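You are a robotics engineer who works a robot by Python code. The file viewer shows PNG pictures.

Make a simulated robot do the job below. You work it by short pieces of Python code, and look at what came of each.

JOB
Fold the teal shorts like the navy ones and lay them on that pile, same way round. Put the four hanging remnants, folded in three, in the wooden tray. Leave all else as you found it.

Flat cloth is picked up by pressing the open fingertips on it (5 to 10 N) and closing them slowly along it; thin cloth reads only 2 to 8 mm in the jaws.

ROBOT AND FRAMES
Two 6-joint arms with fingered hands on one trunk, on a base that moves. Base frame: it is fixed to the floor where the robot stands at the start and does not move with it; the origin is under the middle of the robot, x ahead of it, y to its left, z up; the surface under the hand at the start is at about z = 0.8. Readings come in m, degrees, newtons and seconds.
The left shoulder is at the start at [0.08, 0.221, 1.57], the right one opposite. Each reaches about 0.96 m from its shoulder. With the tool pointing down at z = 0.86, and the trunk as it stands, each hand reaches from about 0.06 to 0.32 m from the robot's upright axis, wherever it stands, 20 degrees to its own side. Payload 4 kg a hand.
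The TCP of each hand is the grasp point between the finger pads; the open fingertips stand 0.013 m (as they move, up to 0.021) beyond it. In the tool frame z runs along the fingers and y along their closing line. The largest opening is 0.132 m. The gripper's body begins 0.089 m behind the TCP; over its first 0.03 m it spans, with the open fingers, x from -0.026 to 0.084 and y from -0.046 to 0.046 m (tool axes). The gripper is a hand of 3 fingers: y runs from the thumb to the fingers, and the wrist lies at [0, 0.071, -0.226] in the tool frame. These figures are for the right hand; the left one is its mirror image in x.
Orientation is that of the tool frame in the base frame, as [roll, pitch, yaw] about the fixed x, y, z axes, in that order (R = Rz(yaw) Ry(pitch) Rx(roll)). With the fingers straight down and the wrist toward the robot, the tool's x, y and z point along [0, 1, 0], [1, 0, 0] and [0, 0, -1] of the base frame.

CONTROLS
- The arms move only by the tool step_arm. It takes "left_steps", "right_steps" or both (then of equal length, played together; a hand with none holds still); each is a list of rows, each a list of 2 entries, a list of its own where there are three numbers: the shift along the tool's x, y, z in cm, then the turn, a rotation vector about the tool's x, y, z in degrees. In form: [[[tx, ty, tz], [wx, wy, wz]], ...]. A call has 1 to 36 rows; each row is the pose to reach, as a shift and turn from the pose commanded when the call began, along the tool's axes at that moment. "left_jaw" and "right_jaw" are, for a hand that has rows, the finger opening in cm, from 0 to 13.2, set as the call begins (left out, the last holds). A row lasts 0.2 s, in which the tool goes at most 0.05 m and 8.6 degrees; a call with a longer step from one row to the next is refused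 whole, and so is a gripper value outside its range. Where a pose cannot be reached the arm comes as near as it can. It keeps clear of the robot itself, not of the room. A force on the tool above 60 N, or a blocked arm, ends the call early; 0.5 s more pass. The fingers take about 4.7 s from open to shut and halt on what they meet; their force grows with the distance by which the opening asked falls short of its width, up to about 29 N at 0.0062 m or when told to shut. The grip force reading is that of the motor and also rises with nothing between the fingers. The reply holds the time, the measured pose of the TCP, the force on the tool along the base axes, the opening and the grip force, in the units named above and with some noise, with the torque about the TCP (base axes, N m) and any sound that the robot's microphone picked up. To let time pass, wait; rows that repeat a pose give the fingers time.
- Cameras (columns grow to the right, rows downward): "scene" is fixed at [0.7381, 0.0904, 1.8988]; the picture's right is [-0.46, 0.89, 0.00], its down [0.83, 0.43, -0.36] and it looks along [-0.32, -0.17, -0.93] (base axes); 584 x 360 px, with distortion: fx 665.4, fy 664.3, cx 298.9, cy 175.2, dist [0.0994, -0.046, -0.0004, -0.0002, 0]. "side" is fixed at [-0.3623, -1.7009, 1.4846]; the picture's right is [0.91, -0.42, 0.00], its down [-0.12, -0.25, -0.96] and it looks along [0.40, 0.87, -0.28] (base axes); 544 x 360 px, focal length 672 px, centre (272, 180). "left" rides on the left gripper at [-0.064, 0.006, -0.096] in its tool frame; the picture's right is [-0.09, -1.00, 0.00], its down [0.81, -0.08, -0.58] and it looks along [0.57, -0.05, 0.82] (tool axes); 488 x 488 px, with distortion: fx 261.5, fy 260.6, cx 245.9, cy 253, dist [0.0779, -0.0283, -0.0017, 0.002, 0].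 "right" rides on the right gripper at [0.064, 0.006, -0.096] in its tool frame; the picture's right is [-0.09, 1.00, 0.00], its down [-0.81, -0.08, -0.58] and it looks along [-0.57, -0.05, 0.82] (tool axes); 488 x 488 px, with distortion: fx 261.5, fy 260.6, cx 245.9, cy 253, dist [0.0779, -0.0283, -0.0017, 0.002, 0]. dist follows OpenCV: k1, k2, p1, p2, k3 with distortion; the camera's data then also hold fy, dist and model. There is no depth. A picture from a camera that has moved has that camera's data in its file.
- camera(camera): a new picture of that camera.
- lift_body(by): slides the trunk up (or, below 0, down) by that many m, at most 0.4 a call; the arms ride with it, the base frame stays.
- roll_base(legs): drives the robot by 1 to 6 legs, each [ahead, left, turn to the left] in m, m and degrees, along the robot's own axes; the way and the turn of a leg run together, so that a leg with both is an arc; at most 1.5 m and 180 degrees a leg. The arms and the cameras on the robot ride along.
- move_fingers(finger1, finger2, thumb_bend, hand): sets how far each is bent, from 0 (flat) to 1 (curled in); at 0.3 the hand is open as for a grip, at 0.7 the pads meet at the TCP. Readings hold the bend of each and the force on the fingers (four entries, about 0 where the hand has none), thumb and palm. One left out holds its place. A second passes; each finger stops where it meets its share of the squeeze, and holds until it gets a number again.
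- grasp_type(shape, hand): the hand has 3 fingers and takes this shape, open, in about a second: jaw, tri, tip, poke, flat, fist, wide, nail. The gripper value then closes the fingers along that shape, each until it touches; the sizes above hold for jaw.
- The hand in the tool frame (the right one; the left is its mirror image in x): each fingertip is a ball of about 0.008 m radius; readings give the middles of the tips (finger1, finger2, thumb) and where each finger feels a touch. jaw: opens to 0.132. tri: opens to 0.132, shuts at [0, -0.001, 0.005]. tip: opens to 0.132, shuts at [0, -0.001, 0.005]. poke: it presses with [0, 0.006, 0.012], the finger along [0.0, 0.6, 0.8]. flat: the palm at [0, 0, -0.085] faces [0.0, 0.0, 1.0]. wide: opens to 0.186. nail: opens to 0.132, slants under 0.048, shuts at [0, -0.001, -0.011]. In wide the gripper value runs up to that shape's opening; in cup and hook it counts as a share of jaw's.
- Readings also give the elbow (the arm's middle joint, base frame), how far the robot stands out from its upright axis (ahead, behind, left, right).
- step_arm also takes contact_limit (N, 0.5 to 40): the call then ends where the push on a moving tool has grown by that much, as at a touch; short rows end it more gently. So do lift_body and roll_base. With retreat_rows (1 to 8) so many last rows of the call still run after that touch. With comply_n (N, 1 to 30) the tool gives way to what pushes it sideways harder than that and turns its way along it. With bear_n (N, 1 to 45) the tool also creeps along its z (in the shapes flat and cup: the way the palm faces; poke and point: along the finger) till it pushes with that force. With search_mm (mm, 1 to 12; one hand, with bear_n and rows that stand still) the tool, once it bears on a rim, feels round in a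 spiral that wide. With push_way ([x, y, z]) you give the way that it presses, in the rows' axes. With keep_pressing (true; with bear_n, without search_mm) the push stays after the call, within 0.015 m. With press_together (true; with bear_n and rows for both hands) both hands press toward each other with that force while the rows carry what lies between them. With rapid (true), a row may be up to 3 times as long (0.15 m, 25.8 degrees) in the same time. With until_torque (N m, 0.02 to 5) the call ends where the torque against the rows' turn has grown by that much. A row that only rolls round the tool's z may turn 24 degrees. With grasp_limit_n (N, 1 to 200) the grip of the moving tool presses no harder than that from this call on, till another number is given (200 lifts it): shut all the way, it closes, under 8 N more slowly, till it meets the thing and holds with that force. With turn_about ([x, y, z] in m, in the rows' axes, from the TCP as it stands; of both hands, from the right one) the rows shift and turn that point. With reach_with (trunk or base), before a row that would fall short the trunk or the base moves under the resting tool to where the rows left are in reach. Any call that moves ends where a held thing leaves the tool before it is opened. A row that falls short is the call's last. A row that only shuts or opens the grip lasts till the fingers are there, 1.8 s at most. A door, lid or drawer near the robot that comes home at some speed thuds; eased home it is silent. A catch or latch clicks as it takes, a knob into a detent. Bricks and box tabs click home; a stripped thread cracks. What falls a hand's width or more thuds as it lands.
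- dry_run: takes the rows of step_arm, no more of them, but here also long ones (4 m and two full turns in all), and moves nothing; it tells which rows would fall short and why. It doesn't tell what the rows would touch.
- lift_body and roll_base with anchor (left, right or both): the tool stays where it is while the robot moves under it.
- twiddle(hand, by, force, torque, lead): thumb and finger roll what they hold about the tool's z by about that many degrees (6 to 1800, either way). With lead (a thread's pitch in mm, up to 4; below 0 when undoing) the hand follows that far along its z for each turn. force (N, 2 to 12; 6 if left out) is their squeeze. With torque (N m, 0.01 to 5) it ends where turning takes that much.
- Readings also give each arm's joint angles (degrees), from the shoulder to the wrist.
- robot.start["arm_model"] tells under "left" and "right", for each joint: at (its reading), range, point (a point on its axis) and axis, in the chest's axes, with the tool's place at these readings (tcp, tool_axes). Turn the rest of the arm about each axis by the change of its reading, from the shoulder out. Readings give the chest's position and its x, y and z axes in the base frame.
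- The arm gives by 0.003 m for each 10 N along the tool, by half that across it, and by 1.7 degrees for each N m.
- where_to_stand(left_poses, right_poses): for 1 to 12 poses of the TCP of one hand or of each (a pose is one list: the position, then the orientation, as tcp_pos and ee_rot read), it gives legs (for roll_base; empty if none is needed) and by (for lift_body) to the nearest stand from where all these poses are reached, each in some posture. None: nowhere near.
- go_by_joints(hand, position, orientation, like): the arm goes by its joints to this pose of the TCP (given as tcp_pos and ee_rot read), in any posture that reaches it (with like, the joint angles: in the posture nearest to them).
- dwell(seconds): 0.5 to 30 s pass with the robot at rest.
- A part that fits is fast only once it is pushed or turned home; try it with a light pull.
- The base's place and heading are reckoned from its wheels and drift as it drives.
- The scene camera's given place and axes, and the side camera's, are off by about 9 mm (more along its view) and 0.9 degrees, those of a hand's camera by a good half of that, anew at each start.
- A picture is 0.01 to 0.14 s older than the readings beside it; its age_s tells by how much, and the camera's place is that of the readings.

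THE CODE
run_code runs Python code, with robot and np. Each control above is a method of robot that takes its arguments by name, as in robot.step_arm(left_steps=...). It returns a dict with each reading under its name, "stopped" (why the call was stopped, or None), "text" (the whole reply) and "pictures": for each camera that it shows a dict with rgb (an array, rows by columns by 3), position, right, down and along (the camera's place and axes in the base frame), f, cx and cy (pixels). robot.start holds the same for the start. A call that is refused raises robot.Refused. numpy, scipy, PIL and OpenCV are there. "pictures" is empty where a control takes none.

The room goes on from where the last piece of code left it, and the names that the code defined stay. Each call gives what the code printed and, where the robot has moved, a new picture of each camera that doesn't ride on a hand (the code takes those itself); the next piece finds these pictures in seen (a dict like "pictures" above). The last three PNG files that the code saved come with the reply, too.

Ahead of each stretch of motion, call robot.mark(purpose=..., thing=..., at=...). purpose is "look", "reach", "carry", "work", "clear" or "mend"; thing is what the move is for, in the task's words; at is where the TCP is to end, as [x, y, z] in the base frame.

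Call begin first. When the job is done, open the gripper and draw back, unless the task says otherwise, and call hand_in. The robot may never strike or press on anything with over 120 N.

Request:
begin()

```text
The code runs in /workdir/runs/start0.
time_s: 0.0
left_tcp_pos: [0.5372, 0.1961, 0.8993]
left_ee_rot: [-180.0, 0.0, 90.0]
left_contact_force: [0.0, 0.0, 0.0]
left_moment: [0.0, 0.0, 0.0]
left_gripper_width: 0.1319
left_gripper_force: 0.0
left_shape: jaw
left_bend: [0.3, 0.3, 0.3]
left_finger forces: [0.1, 0.0, 0.0, 0.0, 0.1, 0.0]
left_fingertips: [[-0.0116, 0.0741, 0.0045], [0.0123, 0.0743, 0.0045], [0.0003, -0.0755, 0.0043]]
left_joint angles: [-2.7, 27.2, 0.0, 47.6, 1.9, -114.6, 2.9]
left_elbow: [0.285, 0.211, 1.253]
right_tcp_pos: [0.5304, -0.1988, 0.8993]
right_ee_rot: [-179.9, 0.0, 90.0]
right_contact_force: [0.0, 0.0, 0.0]
right_moment: [0.0, 0.0, 0.0]
right_gripper_width: 0.1319
right_gripper_force: 0.1
right_shape: jaw
right_bend: [0.3, 0.3, 0.3]
right_finger forces: [0.0, 0.1, 0.1, 0.1, 0.0, 0.0]
right_fingertips: [[0.0123, 0.0737, 0.005], [-0.0122, 0.0739, 0.0058], [-0.0006, -0.0758, 0.0045]]
right_joint angles: [-2.4, 25.7, 0.0, 50.0, 1.7, -115.6, 2.6]
right_elbow: [0.276, -0.212, 1.248]
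trunk travel left (down, up): [-0.822, 0.018]
robot x, y, heading: [0.001, -0.0001, 0.2]
stands out: [0.66, 0.29, 0.3, 0.3]
chest position: [0.0048, 0.0, 1.5694]
chest axes: [[1.0, 0.0, -0.003], [0.0, 1.0, 0.0], [0.003, 0.0, 1.0]]
at 0 s; pictures: scene, side
```

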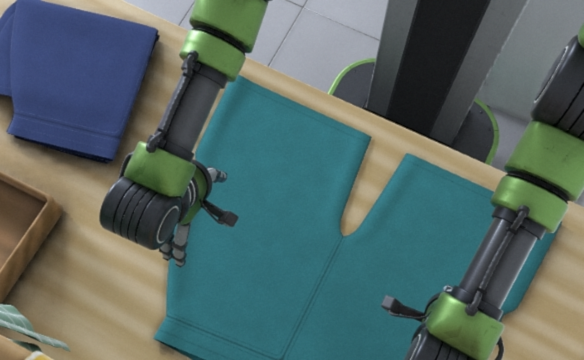

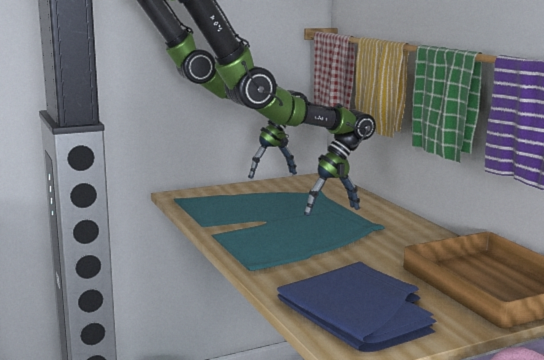

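```python
import numpy as np, cv2, os
from PIL import Image
print(robot.start.keys())
print(robot.start['arm_model'])
P={}
for c in ['scene','side','left','right']:
    r=robot.camera(camera=c)
    p=r['pictures'][c]; P[c]=p
    print(c,{k:v for k,v in p.items() if k!='rgb'})
def save(a,name,s=2):
    Image.fromarray(a).resize((int(a.shape[1]*s),int(a.shape[0]*s)),Image.LANCZOS).save(name)
save(np.hstack([P['left']['rgb'],P['right']['rgb']]),'hands.png',2)
save(P['scene']['rgb'],'scene.png',3)
save(P['side']['rgb'],'side.png',3)
print(os.getcwd())
```

```text
dict_keys(['stopped', 'text', 'time_s', 'left_tcp_pos', 'left_ee_rot', 'left_contact_force', 'left_moment', 'left_gripper_width', 'left_gripper_force', 'left_shape', 'left_bend', 'left_finger forces', 'left_fingertips', 'left_joint angles', 'left_elbow', 'right_tcp_pos', 'right_ee_rot', 'right_contact_force', 'right_moment', 'right_gripper_width', 'right_gripper_force', 'right_shape', 'right_bend', 'right_finger forces', 'right_fingertips', 'right_joint angles', 'right_elbow', 'trunk travel left (down, up)', 'robot x, y, heading', 'stands out', 'chest position', 'chest axes', 'pictures', 'arm_model'])
{'left': {'at': [-2.7, 27.19, 0.0, 47.57, 1.86, -114.55, 2.85], 'range': [[-107.0, 107.0], [-66.0, 124.0], [0.0, 0.0], [2.0, 147.0], [-164.0, 164.0], [-115.0, 115.0], [-172.0, 172.0]], 'point': [[0.0749, 0.2208, 0.104], [0.0752, 0.2208, 0.0004], [0.1269, 0.2184, -0.0995], [0.2811, 0.2112, -0.3152], [0.3768, 0.2067, -0.3803], [0.6011, 0.1961, -0.4407], [0.5565, 0.1961, -0.4946]], 'axis': [[-0.003, 0.0, 1.0], [-0.0471, -0.9989, -0.0001], [0.0, 0.0, 0.0], [-0.0471, -0.9989, -0.0001], [-0.9646, 0.0455, 0.2599], [-0.0386, -0.9988, 0.0313], [0.6382, -0.0006, 0.7698]], 'slides': [False, False, False, False, False, False, False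], 'tcp': [0.5318, 0.1962, -0.6668], 'tool_axes': [[0.0003, 1.0, 0.0005], [1.0, -0.0003, 0.0059], [0.0059, 0.0005, -1.0]]}, 'right': {'at': [-2.44, 25.66, 0.0, 50.05, 1.74, -115.61, 2.65], 'range': [[-107.0, 107.0], [-66.0, 124.0], [0.0, 0.0], [2.0, 147.0], [-164.0, 164.0], [-115.0, 115.0], [-172.0, 172.0]], 'point': [[0.0749, -0.2208, 0.104], [0.0752, -0.2208, 0.0004], [0.1242, -0.2187, -0.1009], [0.2726, -0.2124, -0.3206], [0.3694, -0.2083, -0.3841], [0.5947, -0.1987, -0.4408], [0.55, -0.1987, -0.4946]], 'axis': [[0.003, 0.0, -1.0], [0.0426, -0.9991, 0.0001], [0.0, 0.0, 0.0], [0.0426, -0.9991, 0.0001], [0.9689, 0.0413, -0.2439], [0.0352, -0.999, -0.0293], [-0.6397, 0.0, -0.7686]], 'slides': [False, False, False, False, False, False, False], 'tcp': [0.5249, -0.1987, -0.6667], 'tool_axes': [[0.0003, 1.0, -0.0002], [1.0, -0.0003, 0.004], [0.004, -0.0002, -1.0]]}}
scene {'position': array([0.7381, 0.0904, 1.8988]), 'right': array([-0.4589,  0.8885,  0.    ]), 'down': array([ 0.8287,  0.4281, -0.3604]), 'along': array([-0.3202, -0.1654, -0.9328]), 'f': 665.4, 'cx': 298.9, 'cy': 175.2, 'fy': 664.3, 'dist': array([ 0.0994, -0.046 , -0.0004, -0.0002,  0.    ]), 'model': 'radial', 'age_s': 0.097}
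side {'position': array([-0.3623, -1.7009,  1.4846]), 'right': array([ 0.9071, -0.4208,  0.    ]), 'down': array([-0.1175, -0.2533, -0.9602]), 'along': array([ 0.4041,  0.8711, -0.2792]), 'f': 671.8, 'cx': 272.0, 'cy': 180.0, 'age_s': 0.065}
left {'position': array([0.5427, 0.1311, 0.995 ]), 'right': array([-9.958e-01, -9.190e-02, -6.000e-04]), 'down': array([-0.0754,  0.8143,  0.5756]), 'along': array([-0.0523,  0.5732, -0.8178]), 'f': 261.5, 'cx': 245.9, 'cy': 253.0, 'fy': 260.6, 'dist': array([ 0.0779, -0.0283, -0.0017,  0.002 ,  0.    ]), 'model': 'radial', 'age_s': 0.043}
right {'position': array([ 0.5374, -0.1352,  0.9957]), 'right': array([ 0.9957, -0.0934, -0.0015]), 'down': array([-0.0756, -0.8144,  0.5753]), 'along': array([-0.055 , -0.5728, -0.8178]), 'f': 261.5, 'cx': 245.9, 'cy': 253.0, 'fy': 260.6, 'dist': array([ 0.0779, -0.0283, -0.0017,  0.002 ,  0.    ]), 'model': 'radial', 'age_s': 0.036}
/workdir/runs/start0
at 0 s; pictures: hands.png, scene.png, side.png
```

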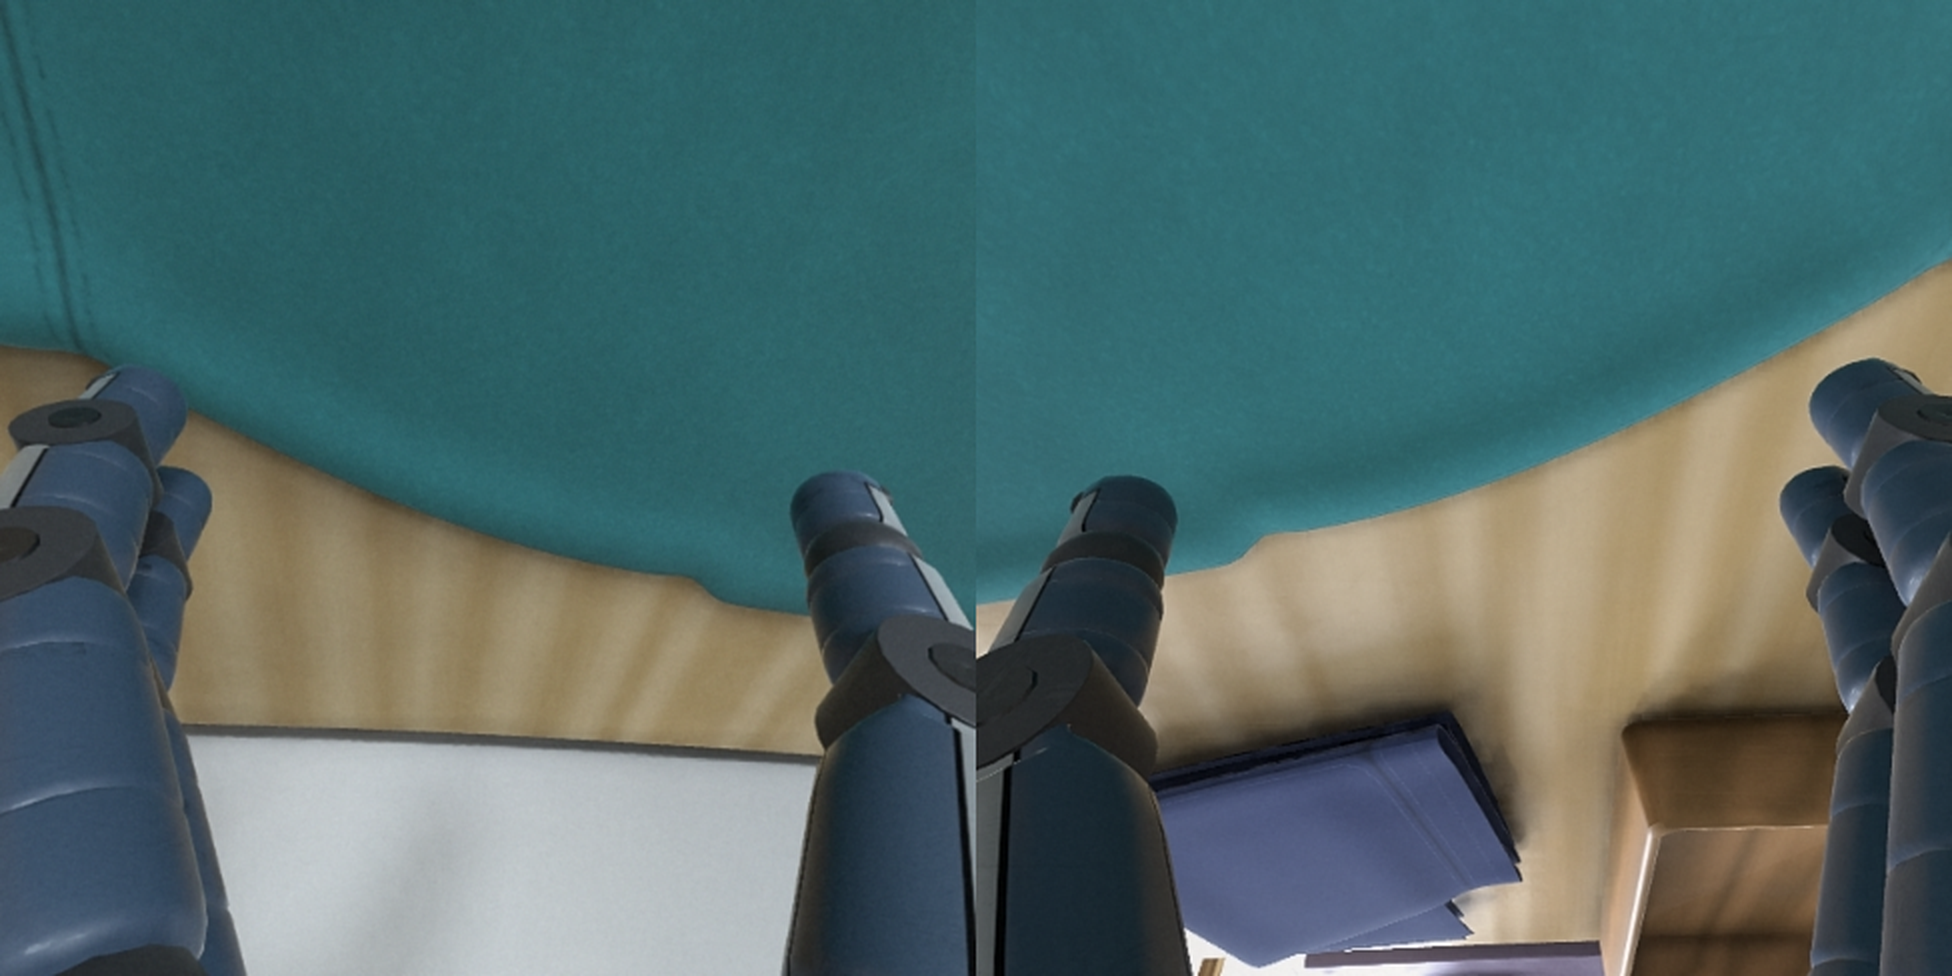

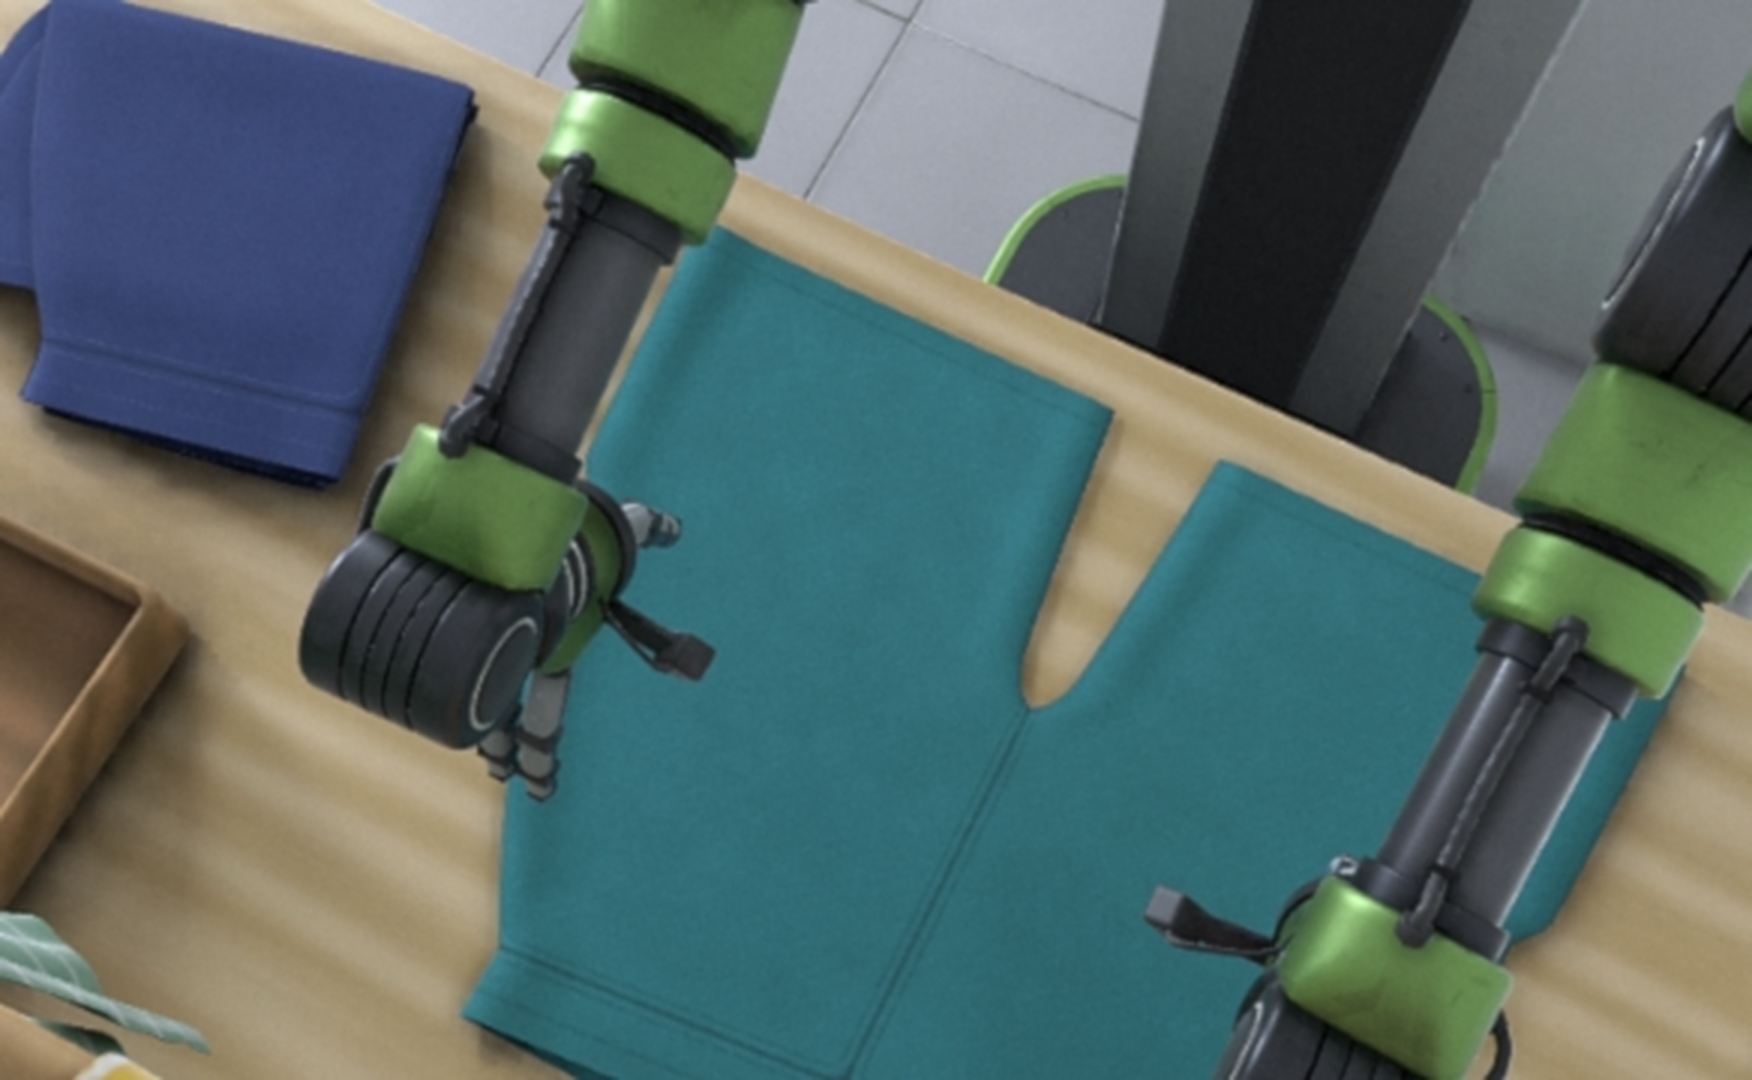

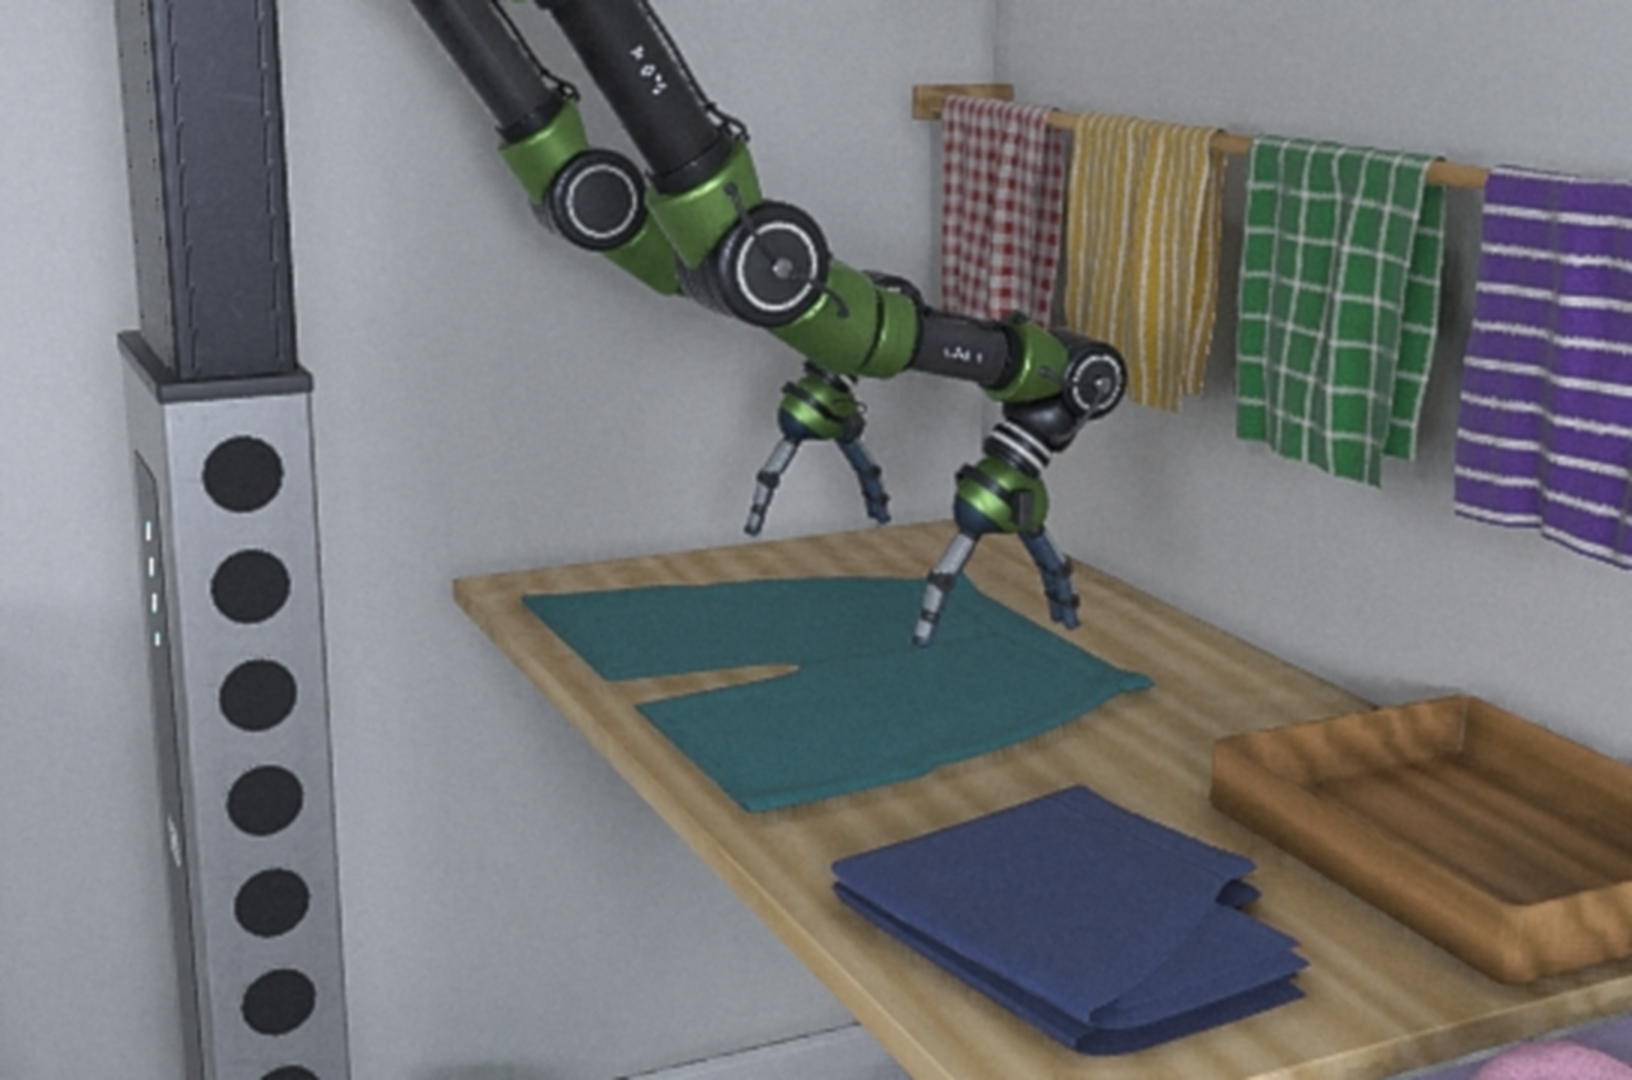

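```python
def Kd(p):
    K=np.array([[p['f'],0,p['cx']],[0,p.get('fy',p['f']),p['cy']],[0,0,1.]])
    return K,np.array(p.get('dist',np.zeros(5)),float)
def Rc(p): return np.array([p['right'],p['down'],p['along']],float)
def proj(p,X):
    X=np.atleast_2d(np.array(X,float)); K,d=Kd(p)
    c=(X-np.array(p['position']))@Rc(p).T
    x=c[:,0]/c[:,2]; y=c[:,1]/c[:,2]; r2=x*x+y*y
    f=1+d[0]*r2+d[1]*r2**2+d[4]*r2**3
    xd=x*f+2*d[2]*x*y+d[3]*(r2+2*x*x); yd=y*f+d[2]*(r2+2*y*y)+2*d[3]*x*y
    uv=np.stack([K[0,0]*xd+K[0,2],K[1,1]*yd+K[1,2]],1)
    uv[(c[:,2]<=0.01)|(r2>2.2)]=-1e4
    return uv
def ray(p,uv):
    K,d=Kd(p); n=cv2.undistortPoints(np.array(uv,float).reshape(-1,1,2),K,d).reshape(-1,2)
    v=np.c_[n,np.ones(len(n))]@Rc(p); return v/np.linalg.norm(v,axis=1,keepdims=True)
def bp(p,uv,z=0.8,ax=2):
    v=ray(p,uv); o=np.array(p['position']); t=(z-o[ax])/v[:,ax]; return o+v*t[:,None]
def tri(lst):
    A=np.zeros((3,3));b=np.zeros(3);rs=[]
    for p,uv in lst:
        v=ray(p,uv)[0];o=np.array(p['position']);M=np.eye(3)-np.outer(v,v);A+=M;b+=M@o;rs.append((M,o))
    X=np.linalg.solve(A,b); return X,[round(float(np.linalg.norm(M@(X-o))),4) for M,o in rs]
def ortho(p,z=0.8,xr=(0.1,1.0),yr=(-0.9,0.6),s=1000,grid=True):
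    # picture: up = +x, left = +y
    xs=np.arange(xr[1],xr[0],-1/s); ys=np.arange(yr[1],yr[0],-1/s)
    XX,YY=np.meshgrid(xs,ys,indexing='ij')
    uv=proj(p,np.c_[XX.ravel(),YY.ravel(),np.full(XX.size,z)]).astype(np.float32)
    im=cv2.remap(p['rgb'],uv[:,0].reshape(XX.shape),uv[:,1].reshape(XX.shape),cv2.INTER_CUBIC)
    im=np.ascontiguousarray(im)
    if grid:
        ov=im.copy()
        for x in np.arange(np.ceil(xr[0]*10)/10,xr[1],0.1):
            r=int(round((xr[1]-x)*s)); cv2.line(ov,(0,r),(im.shape[1],r),(255,255,255),1); cv2.putText(im,'%.1f'%x,(2,r-2),0,0.5,(255,255,0),1);cv2.putText(ov,'%.1f'%x,(2,r-2),0,0.5,(255,255,0),1)
        for y in np.arange(np.ceil(yr[0]*10)/10,yr[1],0.1):
            c=int(round((yr[1]-y)*s)); cv2.line(ov,(c,0),(c,im.shape[0]),(255,255,255),1); cv2.putText(im,'%.1f'%y,(c+2,14),0,0.5,(255,255,0),1);cv2.putText(ov,'%.1f'%y,(c+2,14),0,0.5,(255,255,0),1)
        im=cv2.addWeighted(im,0.7,ov,0.3,0)
    return im
def avg(c,n=6):
    ps=[robot.camera(camera=c)['pictures'][c] for i in range(n)]
    p=dict(ps[-1]); p['rgb']=np.mean([q['rgb'].astype(float) for q in ps],0).round().astype(np.uint8); return p
P0=P
for c in P: P0[c]=avg(c,4)
Image.fromarray(ortho(P0['scene'])).save('o1.png')
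Image.fromarray(ortho(P0['side'])).save('o2.png')
Image.fromarray(np.maximum(ortho(P0['right']),ortho(P0['left']))).save('o3.png')
# triangulate some features
for n,a,b in [('R hem outer',(722/3,226/3),(750/3,808/3)),('R hem inner',(1113/3,410/3),(638/3,706/3)),('L hem inner',(1222/3,461/3),(607/3,681/3)),('crotch',(1032/3,709/3),(798/3,667/3)),('R waist',(463/3,1016/3),(1153/3,683/3)),('navy a',(472/3,90/3),(833/3,865/3)),('navy b',(338/3,480/3),(1080/3,786/3)),('navy c',(22/3,397/3),(1255/3,866/3)),('tray top',(150/3,592/3),(1215/3,742/3))]:
    X,e=tri([(P0['scene'],a),(P0['side'],b)]); print(n,X.round(3),e)
print(robot.camera(camera='scene')['time_s'])
```

```text
R hem outer [ 0.235 -0.29   0.809] [0.0021, 0.0021]
R hem inner [ 0.235 -0.021  0.805] [0.0023, 0.0023]
L hem inner [0.232 0.051 0.805] [0.0053, 0.0053]
crotch [0.421 0.018 0.803] [0.0053, 0.0053]
R waist [ 0.712 -0.176  0.807] [0.0063, 0.0063]
navy a [ 0.231 -0.463  0.833] [0.0048, 0.0048]
navy b [ 0.488 -0.397  0.825] [0.0049, 0.0049]
navy c [ 0.527 -0.583  0.826] [0.0061, 0.0061]
tray top [ 0.597 -0.433  0.86 ] [0.0066, 0.0066]
Traceback (most recent call last):
  File "code2", line 51, in <module>
    print(robot.camera(camera='scene')['time_s'])
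          ~~~~~~~~~~~~~~~~~~~~~~~~~~~~^^^^^^^^^^
KeyError: 'time_s'
at 0 s; pictures: o1.png, o2.png, o3.png
```

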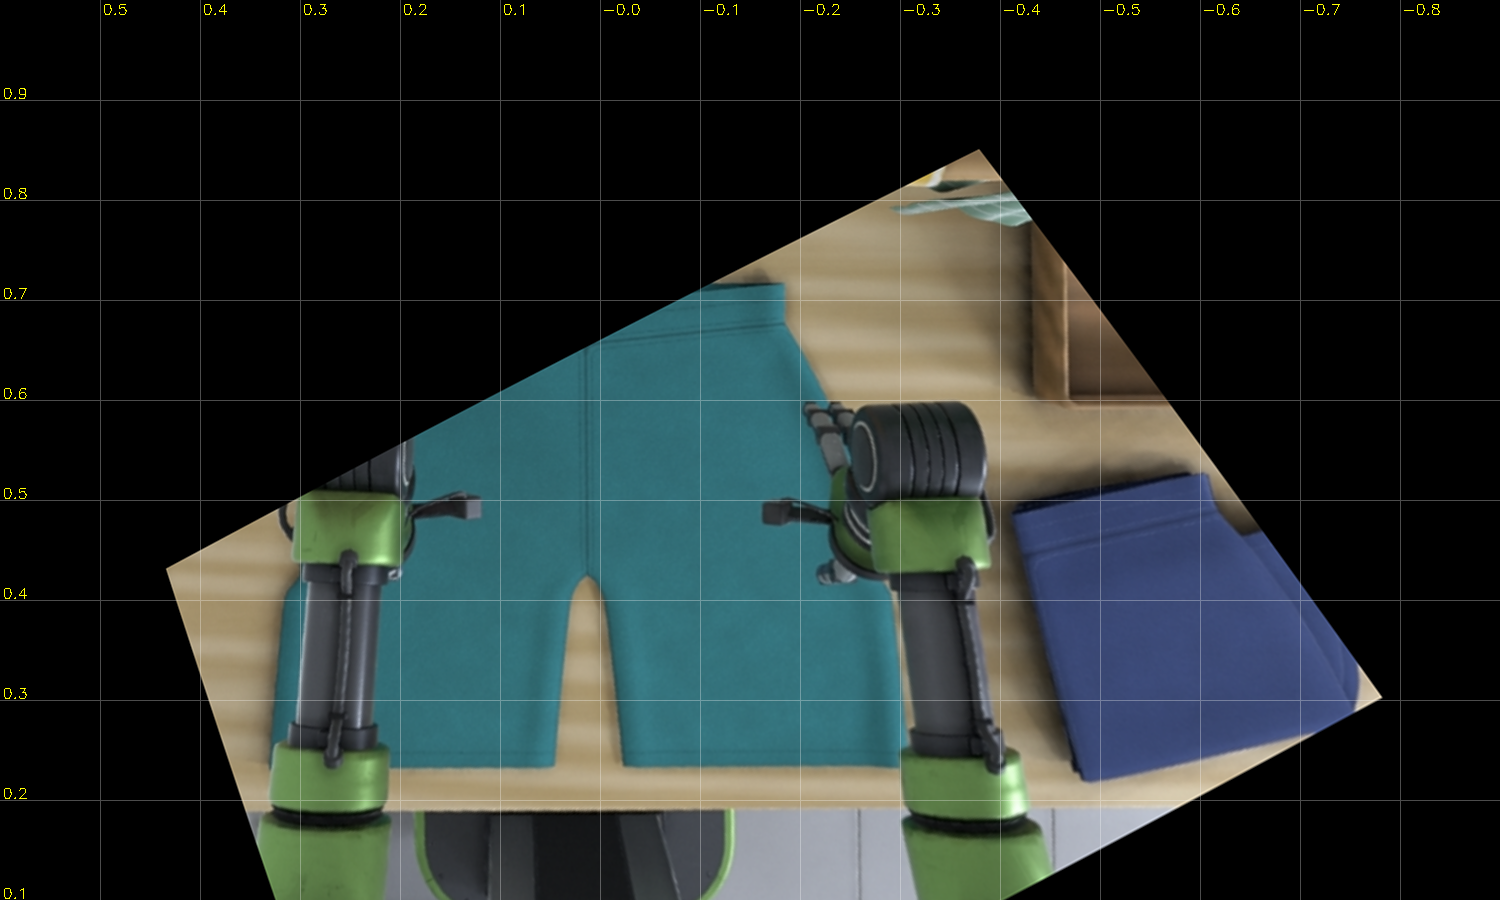

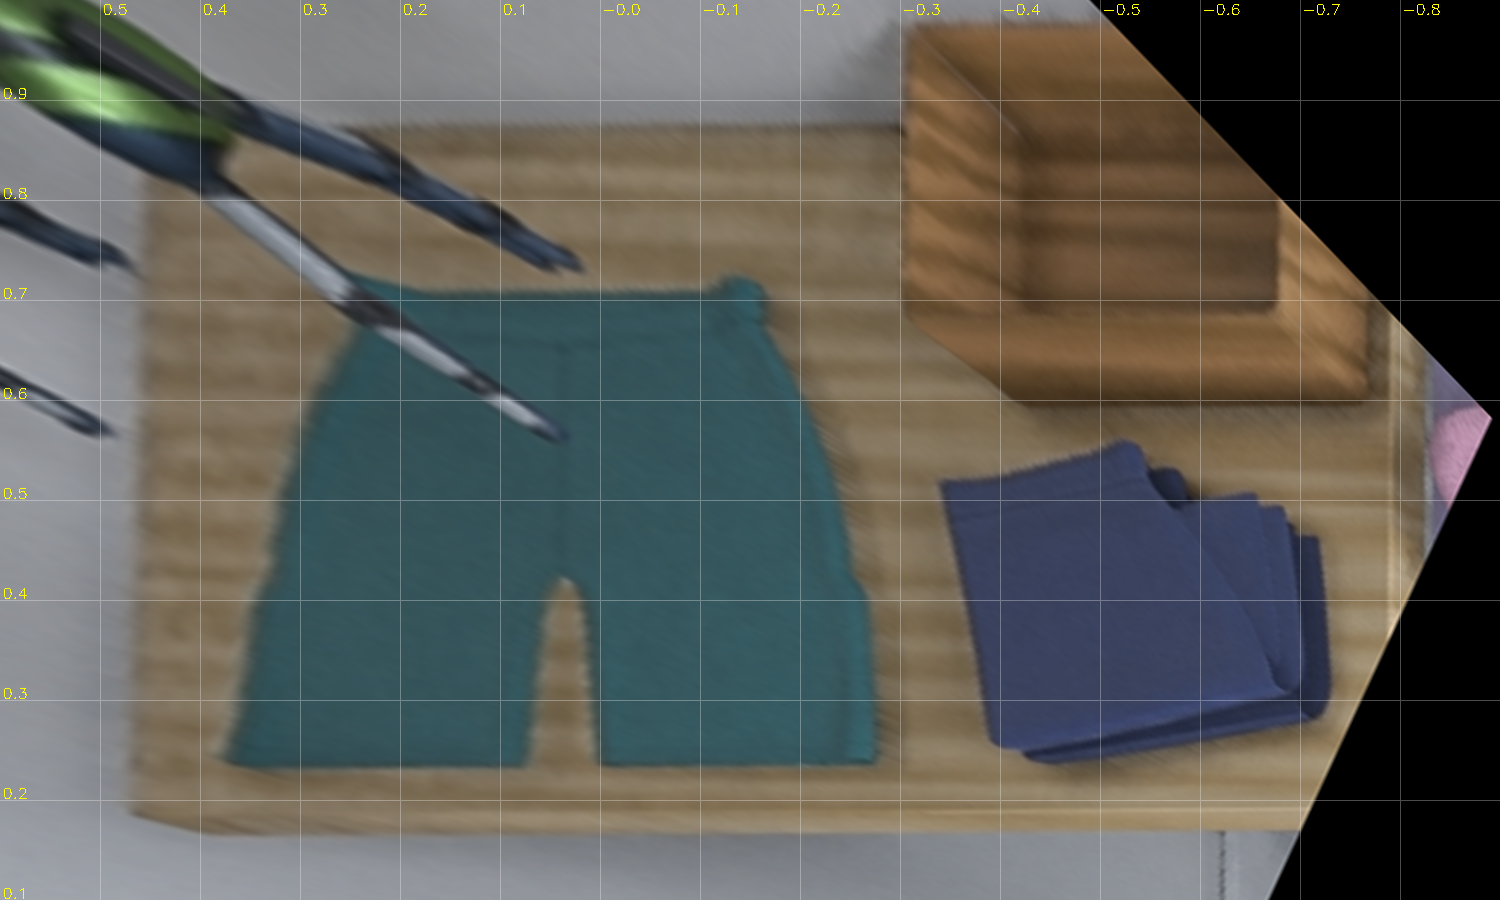

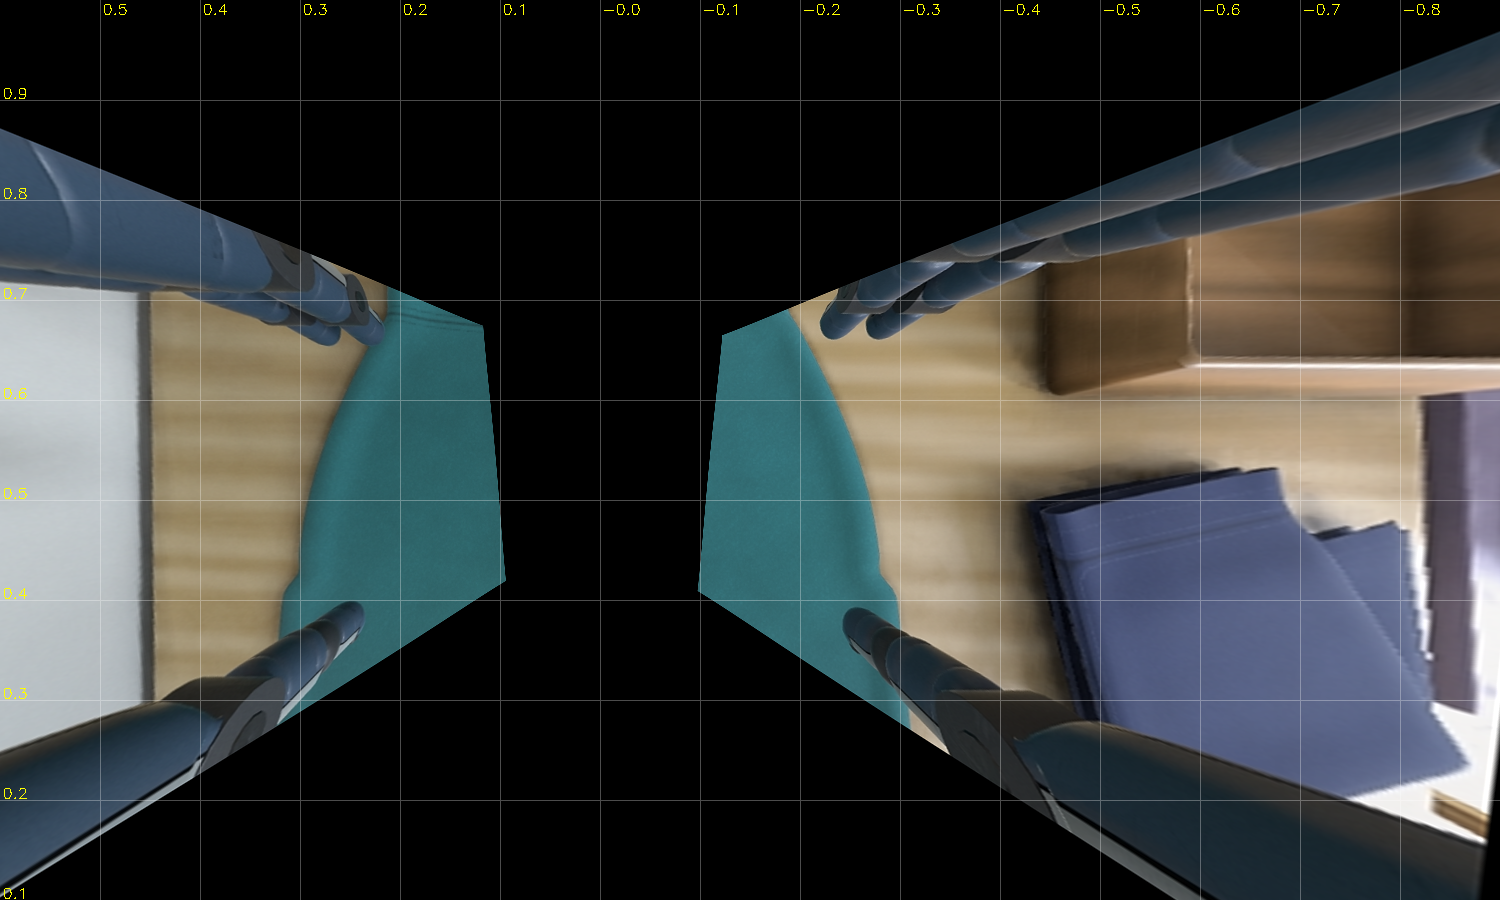

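```python
for c in P0: P0[c]=avg(c,12)
def crop(p,x0,y0,x1,y1,s=6,gain=1.0,gam=1.0,ticks=10):
    a=p['rgb'][y0:y1,x0:x1].astype(float)/255
    a=np.clip((a*gain),0,1)**gam
    im=cv2.resize((a*255).astype(np.uint8),None,fx=s,fy=s,interpolation=cv2.INTER_CUBIC)
    for x in range((x0//ticks+1)*ticks,x1,ticks):
        c=int((x-x0+0.5)*s); cv2.line(im,(c,0),(c,6),(255,255,0),1)
        if x%(2*ticks)==0: cv2.putText(im,str(x),(c-12,18),0,0.42,(255,255,0),1)
    for y in range((y0//ticks+1)*ticks,y1,ticks):
        r=int((y-y0+0.5)*s); cv2.line(im,(0,r),(6,r),(255,255,0),1)
        if y%(2*ticks)==0: cv2.putText(im,str(y),(8,r+4),0,0.42,(255,255,0),1)
    return im
def sv(im,n): Image.fromarray(im).save(n)
sv(crop(P0['side'],265,250,450,360,8,1.6,0.8),'a.png')
sv(crop(P0['right'],70,335,330,488,6,1.2,0.7),'b.png')
sv(crop(P0['side'],290,15,544,200,6,1.2,1),'c.png')
```

```text
at 0 s; pictures: a.png, b.png, c.png
```

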